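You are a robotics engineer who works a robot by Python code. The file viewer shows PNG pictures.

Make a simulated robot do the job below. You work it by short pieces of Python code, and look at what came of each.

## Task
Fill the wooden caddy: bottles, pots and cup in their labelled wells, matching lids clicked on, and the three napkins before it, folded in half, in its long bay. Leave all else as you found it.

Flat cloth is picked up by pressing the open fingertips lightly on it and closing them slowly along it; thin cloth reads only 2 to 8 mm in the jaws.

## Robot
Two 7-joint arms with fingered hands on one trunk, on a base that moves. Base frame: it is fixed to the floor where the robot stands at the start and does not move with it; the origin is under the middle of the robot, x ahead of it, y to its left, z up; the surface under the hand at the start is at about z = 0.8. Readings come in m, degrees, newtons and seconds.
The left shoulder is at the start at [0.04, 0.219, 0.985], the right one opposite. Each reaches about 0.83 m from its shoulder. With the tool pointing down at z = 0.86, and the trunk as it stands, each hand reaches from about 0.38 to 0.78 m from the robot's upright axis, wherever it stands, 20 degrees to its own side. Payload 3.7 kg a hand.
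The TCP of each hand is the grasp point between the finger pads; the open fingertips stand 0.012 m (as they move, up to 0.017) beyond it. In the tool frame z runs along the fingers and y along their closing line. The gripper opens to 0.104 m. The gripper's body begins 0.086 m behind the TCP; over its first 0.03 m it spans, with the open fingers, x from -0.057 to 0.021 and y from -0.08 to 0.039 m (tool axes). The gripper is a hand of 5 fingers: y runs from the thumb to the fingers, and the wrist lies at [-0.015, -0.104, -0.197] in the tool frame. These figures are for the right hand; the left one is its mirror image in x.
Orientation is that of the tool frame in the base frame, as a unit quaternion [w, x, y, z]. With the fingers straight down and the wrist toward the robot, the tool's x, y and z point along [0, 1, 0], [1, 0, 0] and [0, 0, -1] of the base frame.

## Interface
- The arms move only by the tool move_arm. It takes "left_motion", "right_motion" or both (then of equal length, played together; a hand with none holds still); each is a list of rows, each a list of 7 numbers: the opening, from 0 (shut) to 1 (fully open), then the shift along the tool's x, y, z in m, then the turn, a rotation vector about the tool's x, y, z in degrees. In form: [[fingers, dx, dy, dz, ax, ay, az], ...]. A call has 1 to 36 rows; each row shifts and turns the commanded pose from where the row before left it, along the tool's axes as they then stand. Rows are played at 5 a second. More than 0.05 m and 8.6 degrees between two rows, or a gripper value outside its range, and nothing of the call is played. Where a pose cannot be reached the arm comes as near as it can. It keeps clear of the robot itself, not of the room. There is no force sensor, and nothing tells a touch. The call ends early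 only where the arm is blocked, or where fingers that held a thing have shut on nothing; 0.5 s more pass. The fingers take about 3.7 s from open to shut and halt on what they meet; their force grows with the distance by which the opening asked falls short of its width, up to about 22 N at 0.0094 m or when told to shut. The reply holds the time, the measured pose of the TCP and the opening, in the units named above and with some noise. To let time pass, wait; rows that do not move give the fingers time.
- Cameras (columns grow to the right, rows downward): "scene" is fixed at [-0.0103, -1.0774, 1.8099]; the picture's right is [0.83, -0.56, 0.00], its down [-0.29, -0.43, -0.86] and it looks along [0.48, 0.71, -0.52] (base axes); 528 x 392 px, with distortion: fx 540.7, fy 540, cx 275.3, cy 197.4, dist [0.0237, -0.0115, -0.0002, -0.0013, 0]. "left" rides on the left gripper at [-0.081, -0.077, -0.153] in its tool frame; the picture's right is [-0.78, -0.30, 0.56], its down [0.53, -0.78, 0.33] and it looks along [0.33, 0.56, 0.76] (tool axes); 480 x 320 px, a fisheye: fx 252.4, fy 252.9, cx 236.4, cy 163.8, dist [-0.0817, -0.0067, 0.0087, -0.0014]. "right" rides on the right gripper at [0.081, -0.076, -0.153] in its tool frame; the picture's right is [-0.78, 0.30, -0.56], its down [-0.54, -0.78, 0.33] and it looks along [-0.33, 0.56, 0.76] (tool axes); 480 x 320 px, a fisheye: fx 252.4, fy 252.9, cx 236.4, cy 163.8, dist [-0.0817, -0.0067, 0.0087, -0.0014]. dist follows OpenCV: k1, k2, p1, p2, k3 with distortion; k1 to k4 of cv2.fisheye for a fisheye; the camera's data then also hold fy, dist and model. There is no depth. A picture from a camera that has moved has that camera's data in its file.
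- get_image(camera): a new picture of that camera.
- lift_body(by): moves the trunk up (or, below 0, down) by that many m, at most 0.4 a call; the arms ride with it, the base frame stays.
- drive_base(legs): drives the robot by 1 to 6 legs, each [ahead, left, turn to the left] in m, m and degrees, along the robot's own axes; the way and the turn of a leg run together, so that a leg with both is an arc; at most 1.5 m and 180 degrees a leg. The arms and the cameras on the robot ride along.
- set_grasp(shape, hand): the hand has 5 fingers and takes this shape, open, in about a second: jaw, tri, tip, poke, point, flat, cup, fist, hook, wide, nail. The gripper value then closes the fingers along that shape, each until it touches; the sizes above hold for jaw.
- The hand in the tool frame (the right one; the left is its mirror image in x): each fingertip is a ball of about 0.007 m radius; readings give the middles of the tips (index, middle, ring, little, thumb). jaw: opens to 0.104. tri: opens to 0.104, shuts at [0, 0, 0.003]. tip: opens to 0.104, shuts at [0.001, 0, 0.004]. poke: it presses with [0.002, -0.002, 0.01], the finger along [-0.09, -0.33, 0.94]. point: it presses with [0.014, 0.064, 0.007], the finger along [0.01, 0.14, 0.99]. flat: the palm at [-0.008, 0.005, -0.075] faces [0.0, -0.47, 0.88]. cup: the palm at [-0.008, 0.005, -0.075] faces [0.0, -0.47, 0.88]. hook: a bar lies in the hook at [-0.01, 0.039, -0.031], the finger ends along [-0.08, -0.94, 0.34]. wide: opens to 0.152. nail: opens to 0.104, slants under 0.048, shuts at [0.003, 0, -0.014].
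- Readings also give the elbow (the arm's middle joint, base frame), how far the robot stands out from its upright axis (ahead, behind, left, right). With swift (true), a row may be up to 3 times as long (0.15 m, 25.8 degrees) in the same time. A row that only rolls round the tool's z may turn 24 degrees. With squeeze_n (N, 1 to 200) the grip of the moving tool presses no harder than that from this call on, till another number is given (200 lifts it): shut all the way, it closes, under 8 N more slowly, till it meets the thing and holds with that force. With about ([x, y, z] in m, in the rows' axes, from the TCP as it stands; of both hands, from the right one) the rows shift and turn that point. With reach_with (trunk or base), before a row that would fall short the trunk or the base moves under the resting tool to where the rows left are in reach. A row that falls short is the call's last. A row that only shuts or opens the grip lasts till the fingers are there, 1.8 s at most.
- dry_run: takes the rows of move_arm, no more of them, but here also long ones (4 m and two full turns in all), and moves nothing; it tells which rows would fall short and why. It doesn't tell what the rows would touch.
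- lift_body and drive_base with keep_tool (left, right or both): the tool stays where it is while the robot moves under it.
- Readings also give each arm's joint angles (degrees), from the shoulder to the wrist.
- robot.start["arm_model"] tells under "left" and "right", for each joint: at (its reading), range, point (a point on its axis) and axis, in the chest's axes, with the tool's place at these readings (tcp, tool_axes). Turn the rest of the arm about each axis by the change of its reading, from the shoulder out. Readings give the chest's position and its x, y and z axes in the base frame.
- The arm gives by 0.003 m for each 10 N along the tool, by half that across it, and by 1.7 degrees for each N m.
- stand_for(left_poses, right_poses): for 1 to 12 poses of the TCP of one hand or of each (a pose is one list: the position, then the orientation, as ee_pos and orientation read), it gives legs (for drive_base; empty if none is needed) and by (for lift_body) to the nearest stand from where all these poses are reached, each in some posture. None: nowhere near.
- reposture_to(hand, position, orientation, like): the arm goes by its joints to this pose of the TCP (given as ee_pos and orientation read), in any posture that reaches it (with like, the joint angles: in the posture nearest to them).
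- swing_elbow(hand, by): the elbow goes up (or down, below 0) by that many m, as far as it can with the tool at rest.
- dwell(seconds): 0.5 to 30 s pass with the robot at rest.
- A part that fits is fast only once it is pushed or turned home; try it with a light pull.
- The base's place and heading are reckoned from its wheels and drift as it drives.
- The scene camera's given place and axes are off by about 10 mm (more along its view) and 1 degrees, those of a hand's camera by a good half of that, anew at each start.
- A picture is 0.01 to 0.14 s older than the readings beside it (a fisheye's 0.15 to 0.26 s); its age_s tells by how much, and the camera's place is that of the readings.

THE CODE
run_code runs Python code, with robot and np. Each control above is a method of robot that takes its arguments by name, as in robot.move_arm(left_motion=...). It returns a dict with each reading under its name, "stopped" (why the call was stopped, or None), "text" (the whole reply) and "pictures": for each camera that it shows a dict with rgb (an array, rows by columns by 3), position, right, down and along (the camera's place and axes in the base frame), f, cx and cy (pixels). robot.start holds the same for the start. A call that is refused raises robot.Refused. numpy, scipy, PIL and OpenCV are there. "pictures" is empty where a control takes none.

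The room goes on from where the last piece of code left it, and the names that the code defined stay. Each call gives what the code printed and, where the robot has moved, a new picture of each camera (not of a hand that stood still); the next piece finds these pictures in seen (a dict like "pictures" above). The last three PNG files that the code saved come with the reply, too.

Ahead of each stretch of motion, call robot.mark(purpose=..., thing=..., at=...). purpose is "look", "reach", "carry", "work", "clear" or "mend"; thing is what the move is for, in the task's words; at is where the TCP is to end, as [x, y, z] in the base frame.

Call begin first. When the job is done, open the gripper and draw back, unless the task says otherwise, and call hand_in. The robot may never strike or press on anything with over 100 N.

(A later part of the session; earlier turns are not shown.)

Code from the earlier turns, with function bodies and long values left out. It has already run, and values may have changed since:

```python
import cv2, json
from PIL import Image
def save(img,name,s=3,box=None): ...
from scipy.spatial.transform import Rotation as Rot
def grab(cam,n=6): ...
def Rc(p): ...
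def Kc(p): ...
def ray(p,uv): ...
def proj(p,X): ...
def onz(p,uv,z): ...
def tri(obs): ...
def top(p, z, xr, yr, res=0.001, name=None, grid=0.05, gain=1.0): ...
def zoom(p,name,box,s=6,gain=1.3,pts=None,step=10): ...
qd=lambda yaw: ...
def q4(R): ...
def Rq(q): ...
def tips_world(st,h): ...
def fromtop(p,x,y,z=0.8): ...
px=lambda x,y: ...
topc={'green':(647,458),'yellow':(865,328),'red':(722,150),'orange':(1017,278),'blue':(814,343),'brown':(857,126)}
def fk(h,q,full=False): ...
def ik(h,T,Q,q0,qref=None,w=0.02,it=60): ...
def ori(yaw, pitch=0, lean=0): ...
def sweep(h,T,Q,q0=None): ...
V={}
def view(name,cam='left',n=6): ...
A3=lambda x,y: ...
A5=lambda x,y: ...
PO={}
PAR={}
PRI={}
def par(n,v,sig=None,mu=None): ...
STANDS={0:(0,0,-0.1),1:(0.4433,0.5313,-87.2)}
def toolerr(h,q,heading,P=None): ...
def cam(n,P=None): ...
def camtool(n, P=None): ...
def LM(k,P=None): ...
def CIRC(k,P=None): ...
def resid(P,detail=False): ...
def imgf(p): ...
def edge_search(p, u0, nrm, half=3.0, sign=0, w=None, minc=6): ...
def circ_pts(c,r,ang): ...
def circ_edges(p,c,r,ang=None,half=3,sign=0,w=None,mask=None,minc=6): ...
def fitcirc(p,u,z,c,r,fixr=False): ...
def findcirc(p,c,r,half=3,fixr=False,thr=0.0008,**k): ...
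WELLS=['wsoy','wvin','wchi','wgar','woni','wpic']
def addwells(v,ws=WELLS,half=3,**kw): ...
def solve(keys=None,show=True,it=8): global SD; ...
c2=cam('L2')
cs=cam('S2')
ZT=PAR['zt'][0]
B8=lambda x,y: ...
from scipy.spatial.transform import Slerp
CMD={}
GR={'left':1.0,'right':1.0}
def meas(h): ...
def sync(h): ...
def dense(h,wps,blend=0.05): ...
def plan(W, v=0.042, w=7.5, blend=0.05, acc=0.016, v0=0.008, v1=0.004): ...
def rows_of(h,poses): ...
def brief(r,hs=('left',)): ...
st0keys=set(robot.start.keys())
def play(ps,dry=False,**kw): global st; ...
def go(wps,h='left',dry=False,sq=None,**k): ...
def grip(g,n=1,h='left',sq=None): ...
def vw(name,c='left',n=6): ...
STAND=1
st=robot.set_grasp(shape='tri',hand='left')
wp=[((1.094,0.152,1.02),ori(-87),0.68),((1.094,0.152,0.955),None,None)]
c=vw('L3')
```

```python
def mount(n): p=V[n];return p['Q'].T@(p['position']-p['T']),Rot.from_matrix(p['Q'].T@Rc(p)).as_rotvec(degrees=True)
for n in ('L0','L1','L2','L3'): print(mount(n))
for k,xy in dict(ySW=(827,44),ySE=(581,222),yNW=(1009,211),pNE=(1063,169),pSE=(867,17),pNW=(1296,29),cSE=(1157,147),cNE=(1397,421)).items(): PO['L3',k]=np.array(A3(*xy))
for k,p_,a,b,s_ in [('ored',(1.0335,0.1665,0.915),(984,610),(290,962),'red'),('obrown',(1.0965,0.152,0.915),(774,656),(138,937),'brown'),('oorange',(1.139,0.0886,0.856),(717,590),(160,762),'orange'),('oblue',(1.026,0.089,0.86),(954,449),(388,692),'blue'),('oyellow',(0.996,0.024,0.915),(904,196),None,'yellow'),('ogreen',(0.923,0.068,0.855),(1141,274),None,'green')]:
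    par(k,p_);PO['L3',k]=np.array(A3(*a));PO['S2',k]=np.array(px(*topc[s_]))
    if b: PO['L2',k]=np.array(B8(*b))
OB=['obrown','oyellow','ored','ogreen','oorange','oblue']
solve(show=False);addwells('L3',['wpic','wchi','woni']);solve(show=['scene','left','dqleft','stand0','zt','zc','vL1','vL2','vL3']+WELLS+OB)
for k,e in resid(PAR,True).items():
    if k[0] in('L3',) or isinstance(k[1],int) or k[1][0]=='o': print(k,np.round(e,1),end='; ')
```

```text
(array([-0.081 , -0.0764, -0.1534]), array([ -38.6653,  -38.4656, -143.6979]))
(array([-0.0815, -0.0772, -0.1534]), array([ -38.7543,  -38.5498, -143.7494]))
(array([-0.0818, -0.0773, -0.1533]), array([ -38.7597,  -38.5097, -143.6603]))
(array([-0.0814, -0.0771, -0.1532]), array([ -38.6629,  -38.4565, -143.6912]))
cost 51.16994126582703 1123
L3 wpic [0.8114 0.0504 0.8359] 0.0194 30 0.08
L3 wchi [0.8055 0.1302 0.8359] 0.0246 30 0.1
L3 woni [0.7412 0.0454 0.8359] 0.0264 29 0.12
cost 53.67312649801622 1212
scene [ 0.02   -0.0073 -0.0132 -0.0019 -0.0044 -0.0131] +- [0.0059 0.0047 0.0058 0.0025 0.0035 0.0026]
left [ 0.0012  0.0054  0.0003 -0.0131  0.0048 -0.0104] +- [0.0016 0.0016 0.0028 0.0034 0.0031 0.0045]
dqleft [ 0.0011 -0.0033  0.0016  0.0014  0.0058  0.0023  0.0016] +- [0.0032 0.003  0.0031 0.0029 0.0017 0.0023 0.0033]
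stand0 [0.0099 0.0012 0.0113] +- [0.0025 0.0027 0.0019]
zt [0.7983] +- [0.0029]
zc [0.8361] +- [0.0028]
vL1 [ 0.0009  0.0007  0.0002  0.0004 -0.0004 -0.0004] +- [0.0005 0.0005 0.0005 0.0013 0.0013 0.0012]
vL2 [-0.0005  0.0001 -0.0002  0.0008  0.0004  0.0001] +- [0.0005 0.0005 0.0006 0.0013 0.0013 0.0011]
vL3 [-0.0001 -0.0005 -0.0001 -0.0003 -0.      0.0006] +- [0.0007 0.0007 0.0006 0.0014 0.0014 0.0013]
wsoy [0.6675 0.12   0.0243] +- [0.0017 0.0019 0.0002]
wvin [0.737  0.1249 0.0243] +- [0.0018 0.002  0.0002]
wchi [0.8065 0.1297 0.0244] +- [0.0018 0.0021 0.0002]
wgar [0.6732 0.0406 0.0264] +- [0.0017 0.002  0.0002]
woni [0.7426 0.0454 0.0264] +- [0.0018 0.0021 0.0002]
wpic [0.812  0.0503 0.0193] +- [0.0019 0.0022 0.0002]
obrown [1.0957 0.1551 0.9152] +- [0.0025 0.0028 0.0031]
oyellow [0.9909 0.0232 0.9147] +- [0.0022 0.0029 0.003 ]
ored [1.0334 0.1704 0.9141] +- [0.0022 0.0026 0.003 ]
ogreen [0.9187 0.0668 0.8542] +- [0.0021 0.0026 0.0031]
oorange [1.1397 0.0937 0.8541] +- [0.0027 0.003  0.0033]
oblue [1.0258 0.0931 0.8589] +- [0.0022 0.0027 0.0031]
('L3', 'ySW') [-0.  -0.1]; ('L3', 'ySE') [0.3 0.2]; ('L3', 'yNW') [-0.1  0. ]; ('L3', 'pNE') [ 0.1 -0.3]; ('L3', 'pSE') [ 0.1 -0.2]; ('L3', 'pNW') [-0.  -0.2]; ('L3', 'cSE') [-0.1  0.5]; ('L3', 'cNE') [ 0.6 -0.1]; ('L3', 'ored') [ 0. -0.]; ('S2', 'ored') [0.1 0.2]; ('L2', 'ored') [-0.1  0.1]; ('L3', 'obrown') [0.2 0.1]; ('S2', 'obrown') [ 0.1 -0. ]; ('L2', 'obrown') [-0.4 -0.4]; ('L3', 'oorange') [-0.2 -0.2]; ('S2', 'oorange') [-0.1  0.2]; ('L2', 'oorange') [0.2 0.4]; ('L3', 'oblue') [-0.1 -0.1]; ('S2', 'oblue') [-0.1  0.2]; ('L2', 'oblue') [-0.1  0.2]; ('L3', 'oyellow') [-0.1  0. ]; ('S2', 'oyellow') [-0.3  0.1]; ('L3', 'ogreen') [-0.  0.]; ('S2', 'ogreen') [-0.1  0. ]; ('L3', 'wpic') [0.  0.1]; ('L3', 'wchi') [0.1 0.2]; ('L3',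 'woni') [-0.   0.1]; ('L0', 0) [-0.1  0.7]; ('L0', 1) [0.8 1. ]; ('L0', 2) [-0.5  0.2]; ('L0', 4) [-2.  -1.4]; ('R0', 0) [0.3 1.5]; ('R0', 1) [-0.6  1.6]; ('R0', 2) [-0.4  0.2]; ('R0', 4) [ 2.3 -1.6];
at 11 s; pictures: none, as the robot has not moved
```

```python
def truetool(n,P=None):
    P=P or PAR;p=V[n];c=p['cam'];cam(n,P);e=P.get('v'+n,np.zeros(6))
    dt=e[:3]+P['dq'+c]@p['Jv'];dR=cv2.Rodrigues(e[3:]+P['dq'+c]@p['Jw'])[0];T=p['T']+dt;Q=dR@p['Q']
    k='stand%d'%p['stand']
    if k in P:
        s=P[k];o=np.array([*STANDS[p['stand']][:2],0]);dR=cv2.Rodrigues(np.array([0,0,s[2]]))[0];T=o+[s[0],s[1],0]+dR@(T-o);Q=dR@Q
    return T,Q
def intool(n,X): T,Q=truetool(n);return (np.array(X)-T)@Q
T,Q=truetool('L3');print(T-V['L3']['T'],Rot.from_matrix(Q@V['L3']['Q'].T).as_rotvec(degrees=True),intool('L3',PAR['obrown']))
c=cam('L3');ZT=PAR['zt'][0];ZC=PAR['zc'][0]
for k,r_ in zip(OB,[.012,.012,.012,.021,.021,.014]):
    o=findcirc(c,PAR[k],r_,2.5,sign=1);o2=findcirc(c,o[0],o[1]+0.002,1.5,sign=-1);print(k,o[0],round(o[1],4),len(o[2]),'outer',o2 and (o2[0],round(o2[1],4),len(o2[2])))
def wire(p,c,prof,Q=np.eye(3),n=48):
    a=np.linspace(0,2*np.pi,n,endpoint=False)
    return np.vstack([proj(p,np.array(c)+np.c_[r*np.cos(a),r*np.sin(a),0*a+z]@Q.T) for r,z in prof])
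def over(p,name,box,s,pts,gain=1.5,step=10):
    im=zoom(p,None,box,s,gain,step=step)
    for u,v in pts: cv2.circle(im,(int(round(((u-box[0]+.5)*s-.5)*16)),int(round(((v-box[1]+.5)*s-.5)*16))),16,(0,255,255),-1,cv2.LINE_AA,4)
    if name: Image.fromarray(im).save(name)
    return im
BP=[(0.0145,0),(0.0145,-0.012),(0.022,-0.032),(0.022,-0.116)];PP=[(0.024,0),(0.024,-0.056)];CP=[(0.017,0),(0.017,-0.06)]
f=lambda c:np.vstack([wire(c,PAR[k],pr) for k,pr in zip(OB,[BP]*3+[PP]*2+[CP])])
over(c,'a.png',(205,45,460,260),6,f(c));zoom(c,'c.png',(205,45,460,260),6,1.8)
over(cam('S2'),'b.png',(275,165,390,250),12,f(cam('S2')));
```

```text
[-0.0027 -0.0034  0.0014] [-0.4146  0.2987 -0.1867] [ 0.005  -0.0062  0.044 ]
obrown [1.0959 0.1553 0.9152] 0.0139 30 outer (array([1.0959, 0.1553, 0.9152]), np.float64(0.0165), 24)
oyellow [0.9916 0.0222 0.9147] 0.0137 30 outer (array([0.9913, 0.0221, 0.9147]), np.float64(0.0171), 23)
ored [1.0338 0.1708 0.9141] 0.0142 30 outer (array([1.0338, 0.1707, 0.9141]), np.float64(0.0164), 26)
ogreen [0.9176 0.0656 0.8542] 0.0225 30 outer (array([0.9176, 0.0654, 0.8542]), np.float64(0.0258), 26)
oorange [1.1398 0.0932 0.8541] 0.0225 24 outer (array([1.1402, 0.0928, 0.8541]), np.float64(0.0258), 24)
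oblue [1.0261 0.0927 0.8589] 0.0157 30 outer (array([1.0263, 0.0927, 0.8589]), np.float64(0.0187), 28)
at 11 s; pictures: a.png, c.png, b.png
```

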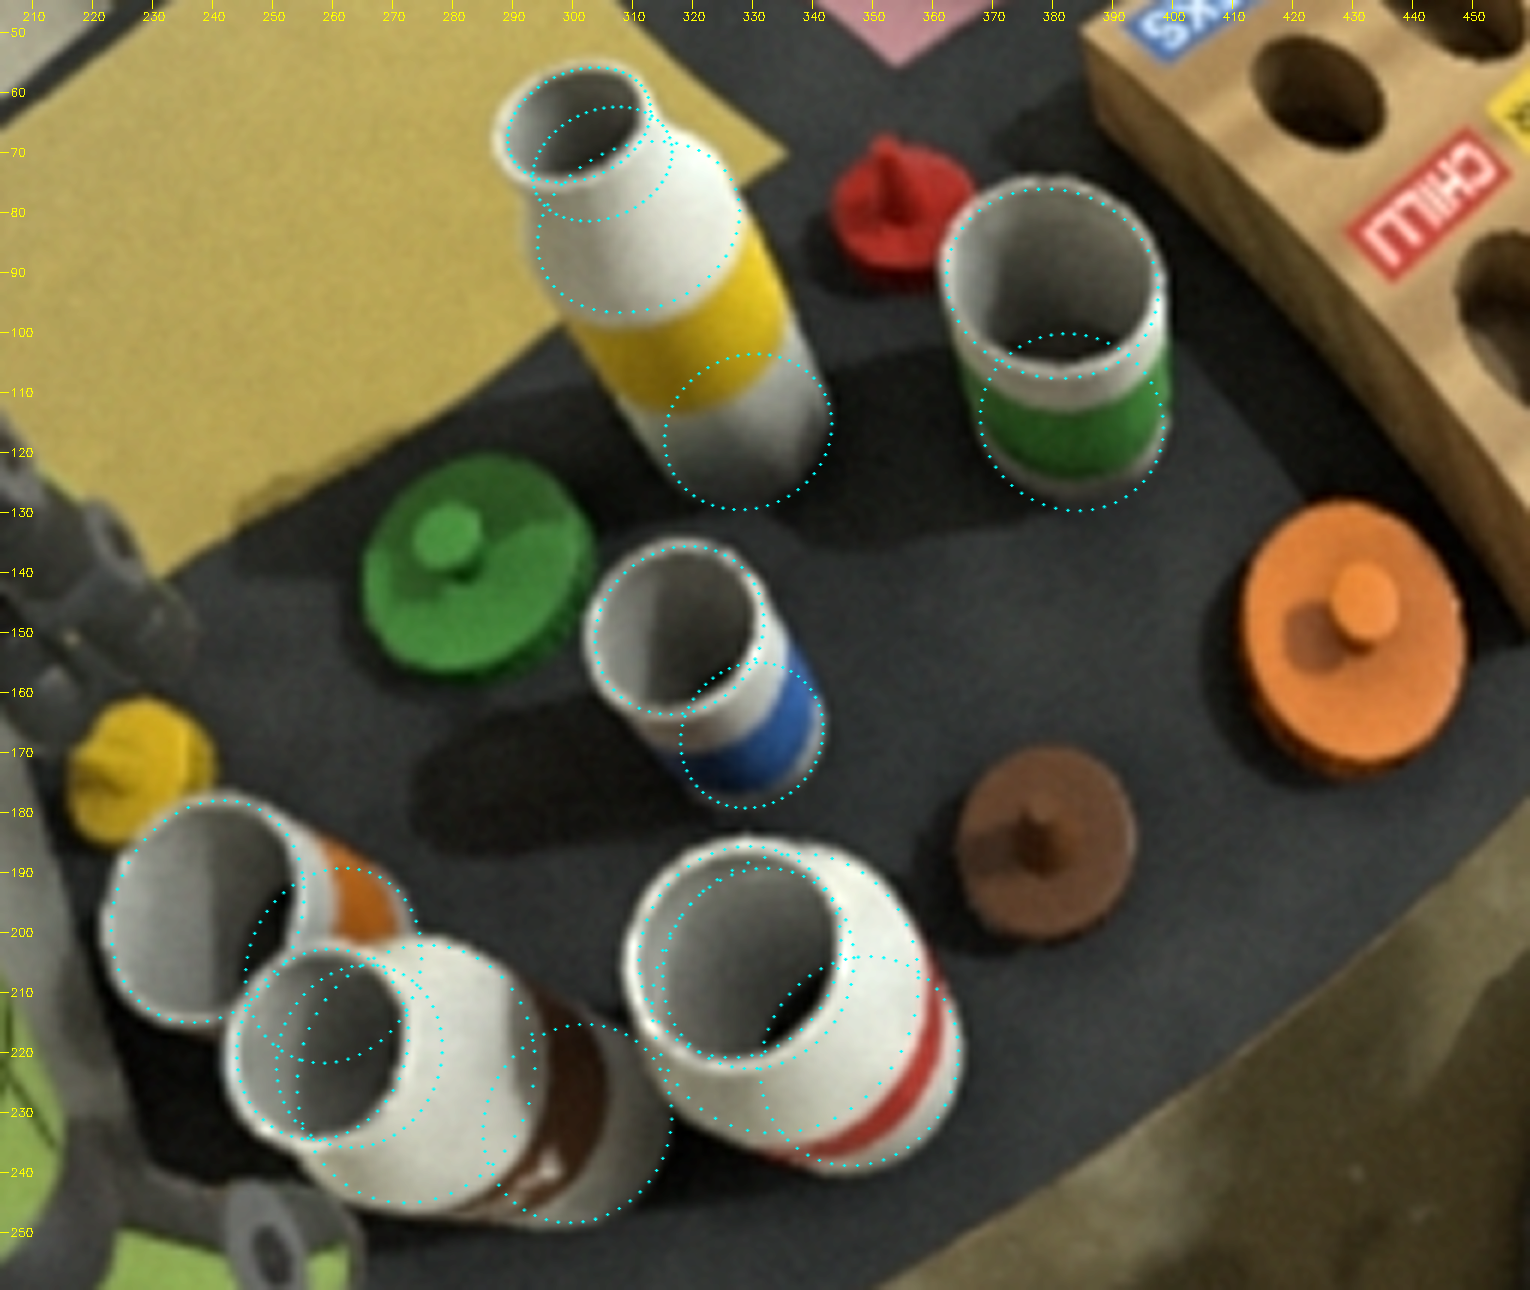

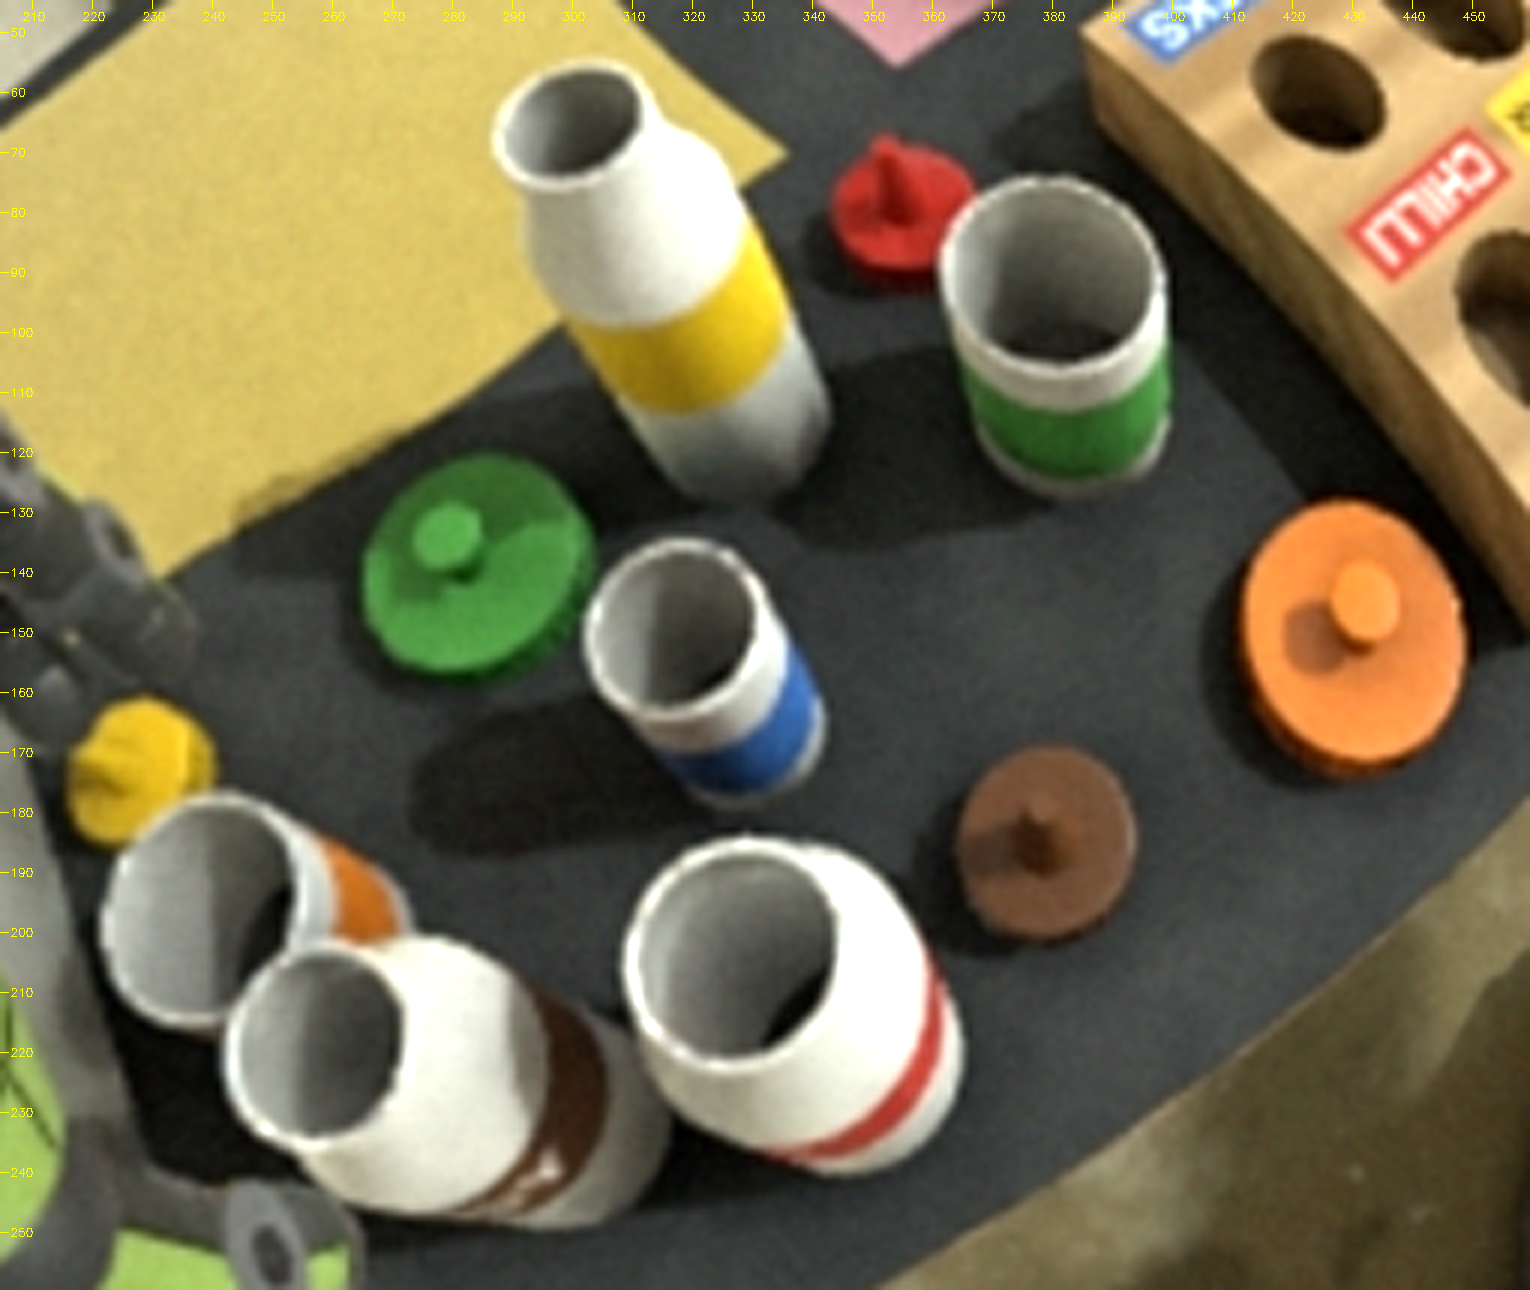

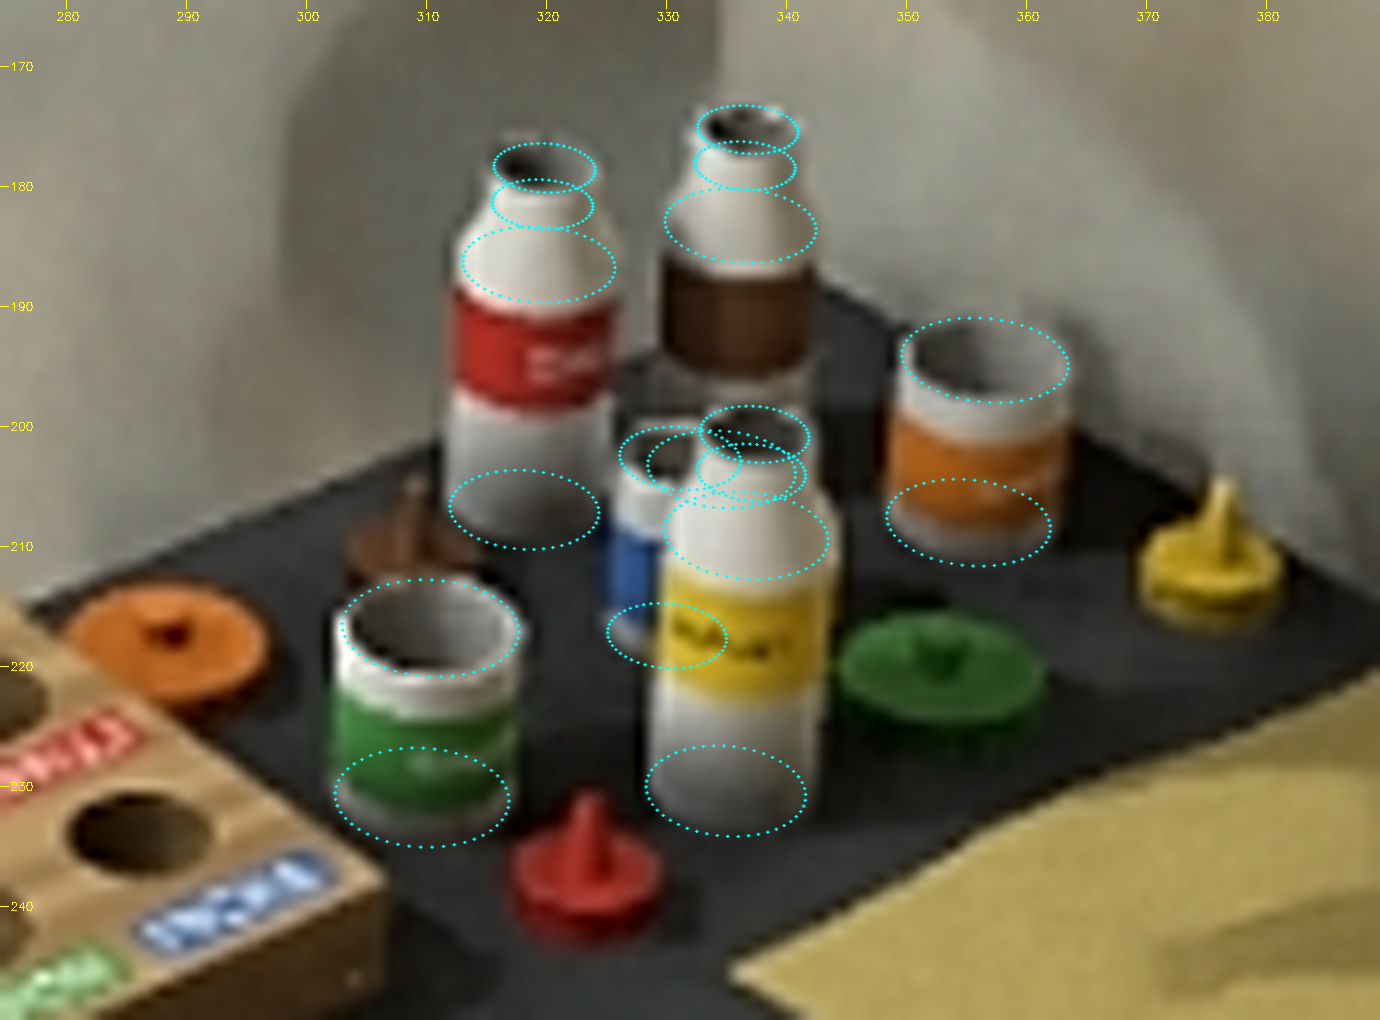

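```python
def kerr(h='left',pos=None,R=None):
    # true minus told (translation, rotation matrix) for the present or a planned pose
    q=np.array(st[h+'_joint angles']);A=np.array(st['chest axes']).T;c=np.array(st['chest position'])
    if pos is not None: q,e,_=ik(h,A.T@(np.array(pos)-c),A.T@R,q,w=0.05,it=50)
    Jv,Jw=toolerr(h,q,STANDS[STAND][2]);return PAR['dq'+h]@Jv,cv2.Rodrigues(PAR['dq'+h]@Jw)[0]
def told(pos,R,h='left'):
    dt,dR=kerr(h,pos,R);return np.array(pos)-dt,dR.T@R
sync('left')
BP=[(0.016,0),(0.016,-0.010),(0.0228,-0.03),(0.0228,-0.113)];PP=[(0.025,0),(0.025,-0.053)];CP=[(0.018,0),(0.018,-0.058)]
p,R=told((1.0959,0.1553,0.879),ori(-87));print(p)
go([(p+[0,0,0.045],R),(p,R)],v=0.025,blend=0.02)
c=vw('L4')
grip(0,sq=10)
print(st['left_fingertips'])
c=vw('L5')
Image.fromarray(np.hstack([zoom(V[n],None,(150,90,350,300),4,1.5,step=20) for n in('L4','L5')])).save('a.png')
```

```text
[1.0985 0.1584 0.8777]
t 12.4 stopped None {"left joints allow a turn about the tool's z of": [60.0, -170.0]}
left [1.0977 0.1587 0.8771] err mm [-0.8  0.3 -0.6] deg [-0.05  0.   -0.26] w 0.0705 elbow [0.9771, 0.5251, 1.1081] q [80.0, 95.8, -86.8, 76.5, 107.3, -49.3, -25.5]
t 14.5 stopped None {"left joints allow a turn about the tool's z of": [60.0, -170.0]}
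left [1.0976 0.1589 0.8773] err mm [-0.9  0.5 -0.4] deg [-0.05  0.   -0.26] w 0.038 elbow [0.9772, 0.5259, 1.1079] q [80.0, 95.8, -86.8, 76.5, 107.2, -49.3, -25.4]
[[-0.0094, 0.0245, 0.0045], [0.0088, 0.0249, 0.0042], [0.0247, -0.0061, -0.0609], [0.0359, -0.007, -0.0674], [0.0002, -0.0292, 0.0034]]
at 15 s; pictures: scene, left, a.png
```

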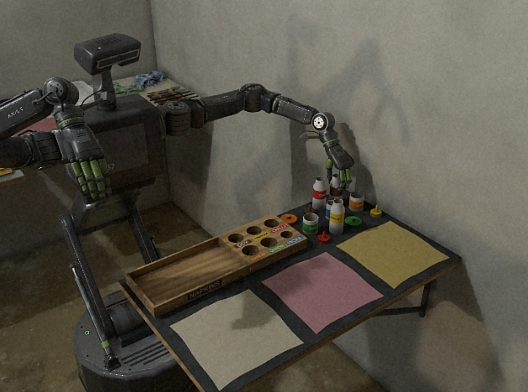

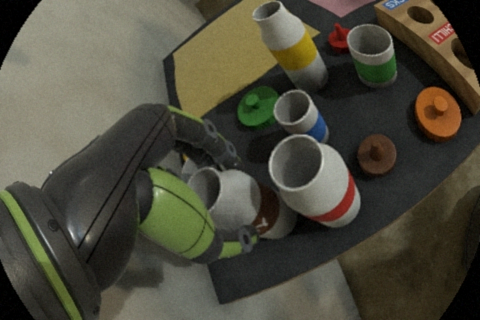

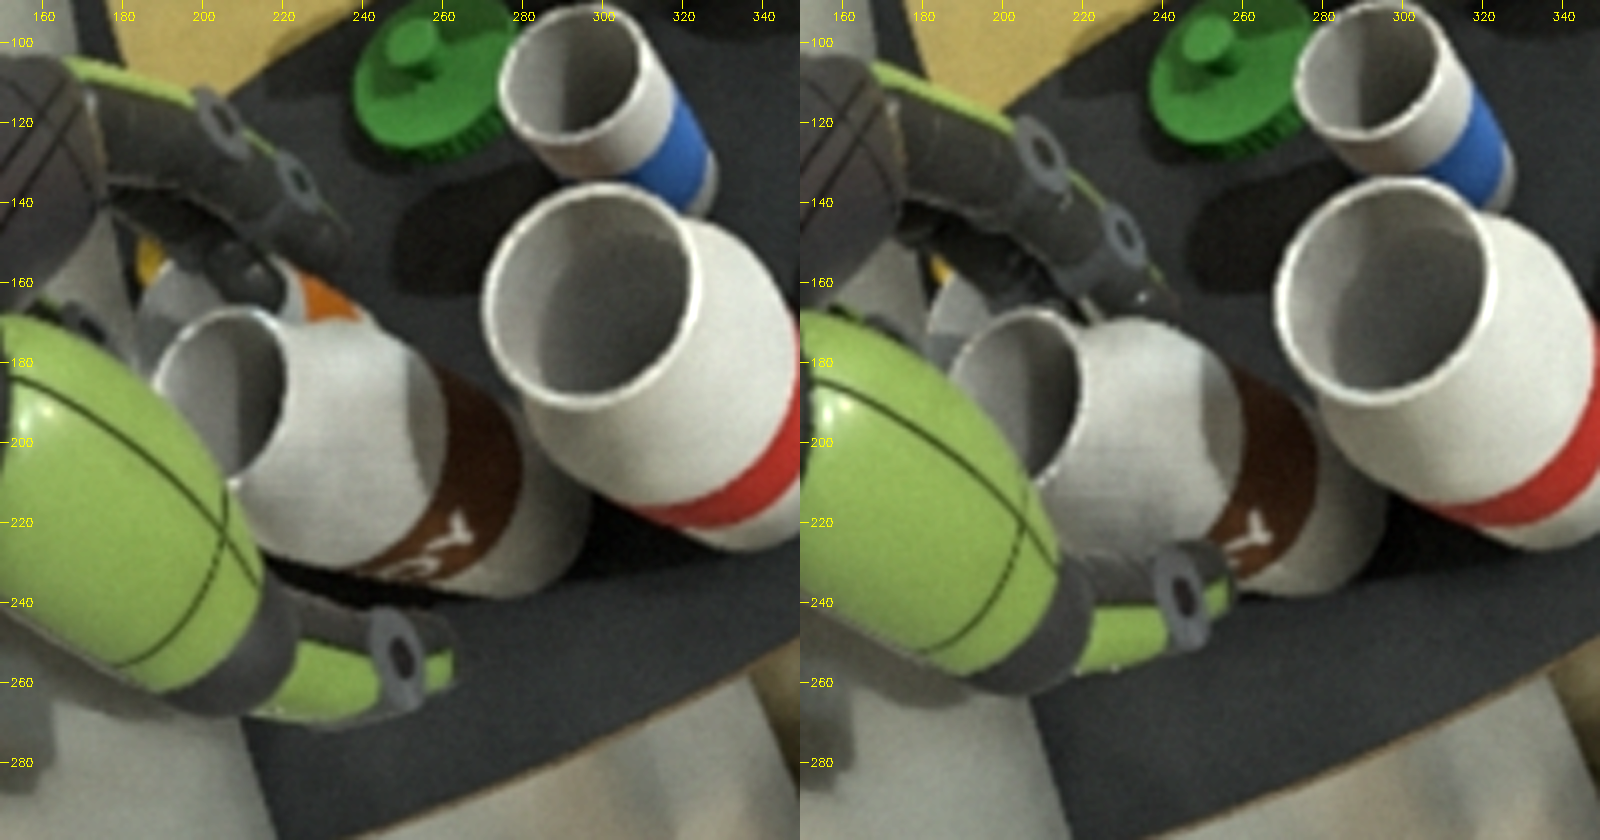

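```python
for k,r_ in zip(OB,[.014,.014,.014,.0225,.0225,.0157]): PAR[k]=np.r_[PAR[k][:3],r_]
def LM(k,P=None):
    P=P or PAR;x=P[k]
    if len(x)==2: return np.r_[x,P['zc'] if k[0]=='c' else P['zt']+0.002]
    return x[:3]
def handmask(u):
    # rough outline of the left hand in its own camera
    poly=np.array([(0,150),(140,100),(170,100),(176,130),(172,165),(195,185),(212,215),(222,245),(215,275),(100,320),(0,320)],np.float32)
    return np.array([cv2.pointPolygonTest(poly,(float(a),float(b)),True)>-2 for a,b in u])
for k in OB: PO.pop(('L3',k))
addwells('L3',OB,half=2)
addwells('L4',['obrown','ored','oblue','ogreen','oyellow','wchi','wpic'],half=4,mask=handmask)
solve(show=['left','dqleft','zt','zc','vL3','vL4']+OB)
addwells('L4',['obrown','ored','oblue','ogreen','oyellow','wchi','wpic'],half=2,mask=handmask)
solve(show=['left','dqleft','zt','zc','vL3','vL4']+OB)
print(intool('L4',PAR['obrown'][:3]))
c=cam('L4');over(c,'a.png',(170,0,480,260),5,np.vstack([wire(c,PAR[k][:3],pr) for k,pr in zip(OB,[BP]*3+[PP]*2+[CP])]));
```

```text
L3 obrown [1.0959 0.1553 0.9152] 0.0139 30 0.09
L3 oyellow [0.9916 0.0222 0.9147] 0.0137 30 0.14
L3 ored [1.0338 0.1708 0.9141] 0.0142 30 0.11
L3 ogreen [0.9176 0.0656 0.8542] 0.0225 30 0.14
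L3 oorange [1.1398 0.0932 0.8541] 0.0225 24 0.19
L3 oblue [1.0261 0.0927 0.8589] 0.0157 30 0.16
L4 obrown none
L4 ored [1.033  0.1735 0.9141] 0.0138 30 0.04
L4 oblue [1.0255 0.0969 0.8589] 0.0154 30 0.11
L4 ogreen [0.9196 0.0703 0.8542] 0.0221 30 0.18
L4 oyellow [0.9921 0.0311 0.9147] 0.0131 30 0.15
L4 wchi [0.8101 0.1334 0.8361] 0.0242 14 0.09
L4 wpic [0.816  0.0552 0.8361] 0.019 30 0.09
cost 68.35978077964768 1550
left [ 0.0012  0.0055  0.0009 -0.0137  0.0041 -0.0099] +- [0.0016 0.0015 0.0028 0.003  0.003  0.0044]
dqleft [ 0.0016 -0.0017  0.0029  0.0017  0.0077  0.0023  0.0016] +- [0.0031 0.0029 0.0029 0.0028 0.0016 0.0023 0.0033]
zt [0.7974] +- [0.0029]
zc [0.8352] +- [0.0028]
vL3 [ 0.      0.     -0.0013  0.0006 -0.0008  0.0005] +- [0.0005 0.0005 0.0005 0.0013 0.0013 0.0011]
vL4 [ 0.0002 -0.0005  0.0021 -0.0009  0.0009  0.0001] +- [0.0005 0.0005 0.0006 0.0014 0.0013 0.0012]
obrown [1.0966 0.1558 0.9141 0.014 ] +- [0.0023 0.0028 0.0031 0.0002]
oyellow [0.9923 0.0214 0.9127 0.0138] +- [0.002  0.0028 0.0027 0.0002]
ored [1.0344 0.1713 0.9133 0.0142] +- [0.002  0.0026 0.0029 0.0001]
ogreen [0.9185 0.0661 0.8538 0.0226] +- [0.0019 0.0025 0.0029 0.0002]
oorange [1.1405 0.0937 0.8534 0.0225] +- [0.0025 0.003  0.0032 0.0003]
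oblue [1.0267 0.0931 0.8579 0.0158] +- [0.0021 0.0027 0.0029 0.0001]
L4 obrown [1.0955 0.1561 0.9141] 0.0138 18 0.08
L4 ored [1.0344 0.1712 0.9133] 0.0142 30 0.04
L4 oblue [1.0267 0.0931 0.8579] 0.0158 30 0.11
L4 ogreen [0.9187 0.0661 0.8538] 0.0226 30 0.18
L4 oyellow [0.9923 0.0216 0.9127] 0.0137 30 0.13
L4 wchi [0.8067 0.1303 0.8352] 0.0248 14 0.09
L4 wpic [0.8128 0.0503 0.8352] 0.0195 30 0.09
cost 71.46881385823659 1568
left [ 0.0013  0.0056  0.0009 -0.0136  0.0039 -0.0095] +- [0.0016 0.0015 0.0028 0.0029 0.003  0.0044]
dqleft [ 0.0013 -0.0015  0.0028  0.0013  0.0077  0.0027  0.0015] +- [0.0031 0.0029 0.0029 0.0028 0.0016 0.0023 0.0033]
zt [0.7971] +- [0.0028]
zc [0.8349] +- [0.0027]
vL3 [-0.     -0.0001 -0.0012  0.0005 -0.0005  0.0004] +- [0.0005 0.0005 0.0006 0.0013 0.0013 0.0011]
vL4 [ 0.0002 -0.0004  0.0025 -0.0007  0.0005  0.0003] +- [0.0005 0.0005 0.0006 0.0014 0.0013 0.0012]
obrown [1.0973 0.1554 0.9128 0.0141] +- [0.0022 0.0028 0.0028 0.0001]
oyellow [0.9926 0.0217 0.9129 0.0138] +- [0.002  0.0028 0.0027 0.0002]
ored [1.0347 0.1712 0.9131 0.0143] +- [0.002  0.0026 0.0029 0.0001]
ogreen [0.9188 0.066  0.8536 0.0226] +- [0.0019 0.0025 0.0029 0.0002]
oorange [1.141  0.0936 0.853  0.0225] +- [0.0025 0.003  0.0031 0.0003]
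oblue [1.0271 0.093  0.8577 0.0158] +- [0.002  0.0027 0.0029 0.0001]
[ 0.0013  0.0004 -0.0311]
at 15 s; pictures: a.png
```

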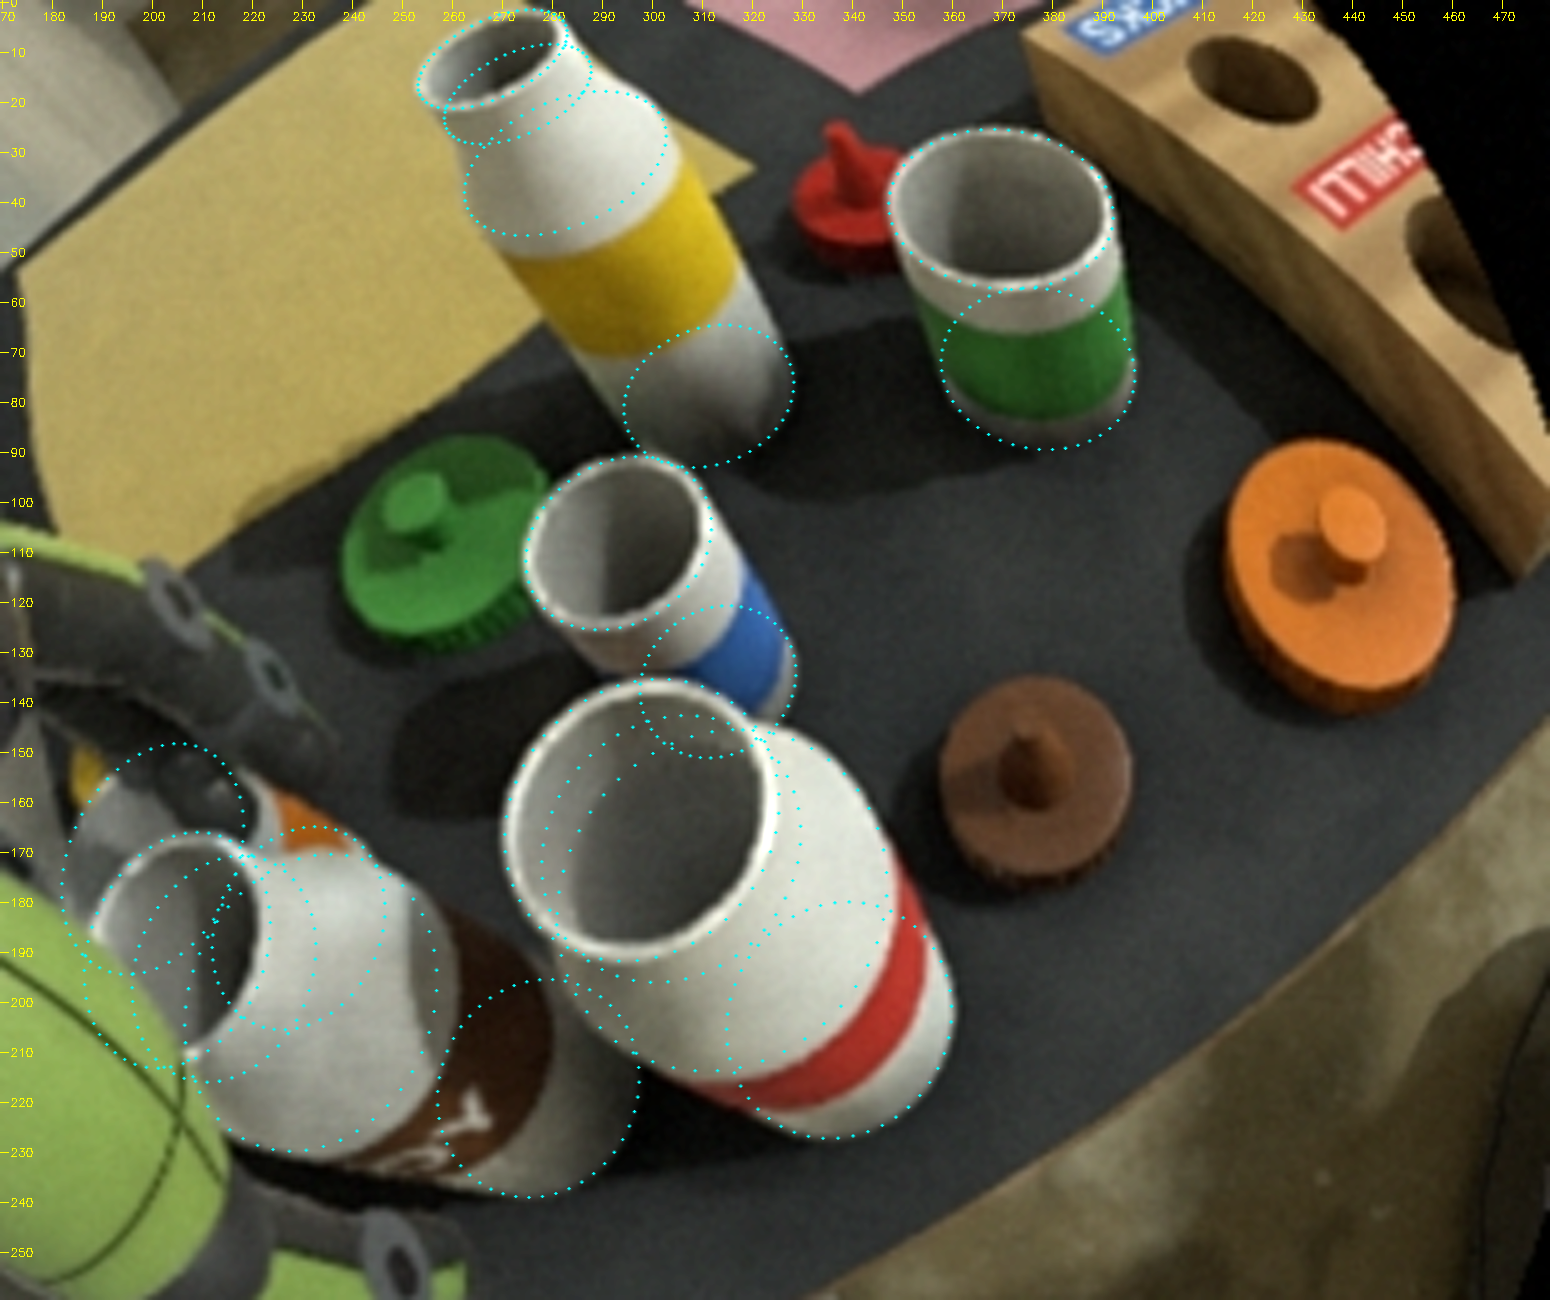

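```python
addwells('L5',['ored','oblue','ogreen','oyellow','wchi','wpic'],half=4,mask=handmask)
PRI['vL4']=(np.zeros(6),np.array([.003]*3+[.004]*3))
solve(show=['left','dqleft','zt','zc','vL1','vL2','vL3','vL4','vL5']+OB)
for n in ('L3','L4','L5'): print(V[n]['age_s'],V[n]['T'],V[n]['position'],mount(n)[0])
for i in range(3):
    rr=robot.get_image(camera='left');print(rr['text'],rr['pictures']['left']['age_s'],rr['pictures']['left']['position'])
```

```text
L5 ored [1.0344 0.1718 0.9131] 0.0143 30 0.06
L5 oblue [1.0268 0.0938 0.8577] 0.0158 30 0.11
L5 ogreen [0.919  0.0669 0.8536] 0.0226 30 0.17
L5 oyellow [0.9925 0.0232 0.9129] 0.0135 27 0.19
L5 wchi [0.8073 0.1308 0.8349] 0.0244 14 0.11
L5 wpic [0.8132 0.0512 0.8349] 0.0194 30 0.09
cost 69.40302983667418 1729
left [ 0.0014  0.0055  0.0008 -0.0135  0.0038 -0.0098] +- [0.0016 0.0015 0.0028 0.0029 0.003  0.0044]
dqleft [ 0.0017 -0.0022  0.0026  0.0011  0.0075  0.0025  0.0016] +- [0.0031 0.0029 0.0029 0.0028 0.0015 0.0023 0.0033]
zt [0.7977] +- [0.0028]
zc [0.8355] +- [0.0027]
vL1 [ 0.0008  0.0007  0.0001  0.0004 -0.0004 -0.0004] +- [0.0005 0.0005 0.0005 0.0013 0.0013 0.0012]
vL2 [-0.0005  0.0001 -0.0001  0.0007  0.0005  0.0001] +- [0.0005 0.0005 0.0006 0.0013 0.0013 0.0011]
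vL3 [-0.0001 -0.0001 -0.001   0.0005 -0.0003  0.0004] +- [0.0005 0.0005 0.0005 0.0013 0.0012 0.0011]
vL4 [ 0.0001 -0.0002  0.0032  0.     -0.0001  0.0008] +- [0.0005 0.0006 0.0007 0.0023 0.0019 0.0017]
vL5 [ 0.0001 -0.0004  0.0007 -0.0008  0.0004  0.0002] +- [0.0005 0.0005 0.0005 0.0014 0.0013 0.0012]
obrown [1.0967 0.1553 0.9135 0.0141] +- [0.0022 0.0028 0.0028 0.0002]
oyellow [0.9922 0.0217 0.9134 0.0137] +- [0.002  0.0027 0.0027 0.0001]
ored [1.0343 0.1712 0.9138 0.0143] +- [0.002  0.0026 0.0028 0.0001]
ogreen [0.9185 0.066  0.8541 0.0226] +- [0.0019 0.0025 0.0029 0.0002]
oorange [1.1404 0.0935 0.8537 0.0225] +- [0.0025 0.003  0.0031 0.0003]
oblue [1.0267 0.093  0.8583 0.0158] +- [0.002  0.0027 0.0029 0.0001]
0.233 [1.0939 0.1525 0.9579] [1.0081 0.2257 1.1106] [-0.0814 -0.0771 -0.1532]
0.222 [1.0977 0.1587 0.8771] [1.0117 0.2308 1.0302] [-0.0813 -0.0772 -0.1532]
0.22 [1.0976 0.1589 0.8773] [1.0116 0.2309 1.0304] [-0.0814 -0.0771 -0.1532]
taken 0.22 [1.0116 0.2309 1.0304]
taken 0.22 [1.0116 0.2309 1.0304]
taken 0.22 [1.0116 0.2309 1.0304]
at 15 s; pictures: none, as the robot has not moved
```

```python
def go(wps,h='left',dry=False,sq=None,hold=0,**k):
    ps=plan({h:wps},**k);ps[h]+=[ps[h][-1]]*hold
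    return play(ps,dry,**({} if sq is None else {'squeeze_n':sq}))
def off(h='left'):
    p,R=meas(h);return CMD[h][0]-p
print(intool('L5',PAR['obrown'][:3]))
ZT=PAR['zt'][0];ZC=PAR['zc'][0]
w=CIRC('wsoy')[0];p,R=told((w[0],w[1],ZC+0.008+0.0815),ori(-87));p0=CMD['left'][0]
robot.mark(purpose="carry",thing="soy bottle",at=[float(w[0]),float(w[1]),0.885])
wp=[((p0[0],p0[1],1.03),None),((p[0],p[1],1.01),R),(p,R)]
go(wp,dry=True)
go(wp,blend=[0.05,0.06],hold=1)
c=vw('L6');zoom(V['L6'],'a.png',(170,90,400,300),6,1.6)
```

```text
[ 0.0012  0.0003 -0.0335]
17 rows: every row is in reach
left fingertips at the last pose, as now bent (base frame): [[0.662, 0.094, 0.919], [0.68, 0.095, 0.919], [0.693, 0.128, 0.984], [0.705, 0.129, 0.991], [0.668, 0.149, 0.92]]
t 19.0 stopped None {"left joints allow a turn about the tool's z of": [230.0, -100.0]}
left [0.6695 0.1195 0.924 ] err mm [-0.8  0.3 -0.1] deg [-0.    0.38 -0.14] w 0.038 elbow [0.9408, 0.3519, 1.0891] q [82.6, 63.2, -77.7, 134.5, 56.5, -84.2, 71.3]
at 19 s; pictures: scene, left, a.png
```

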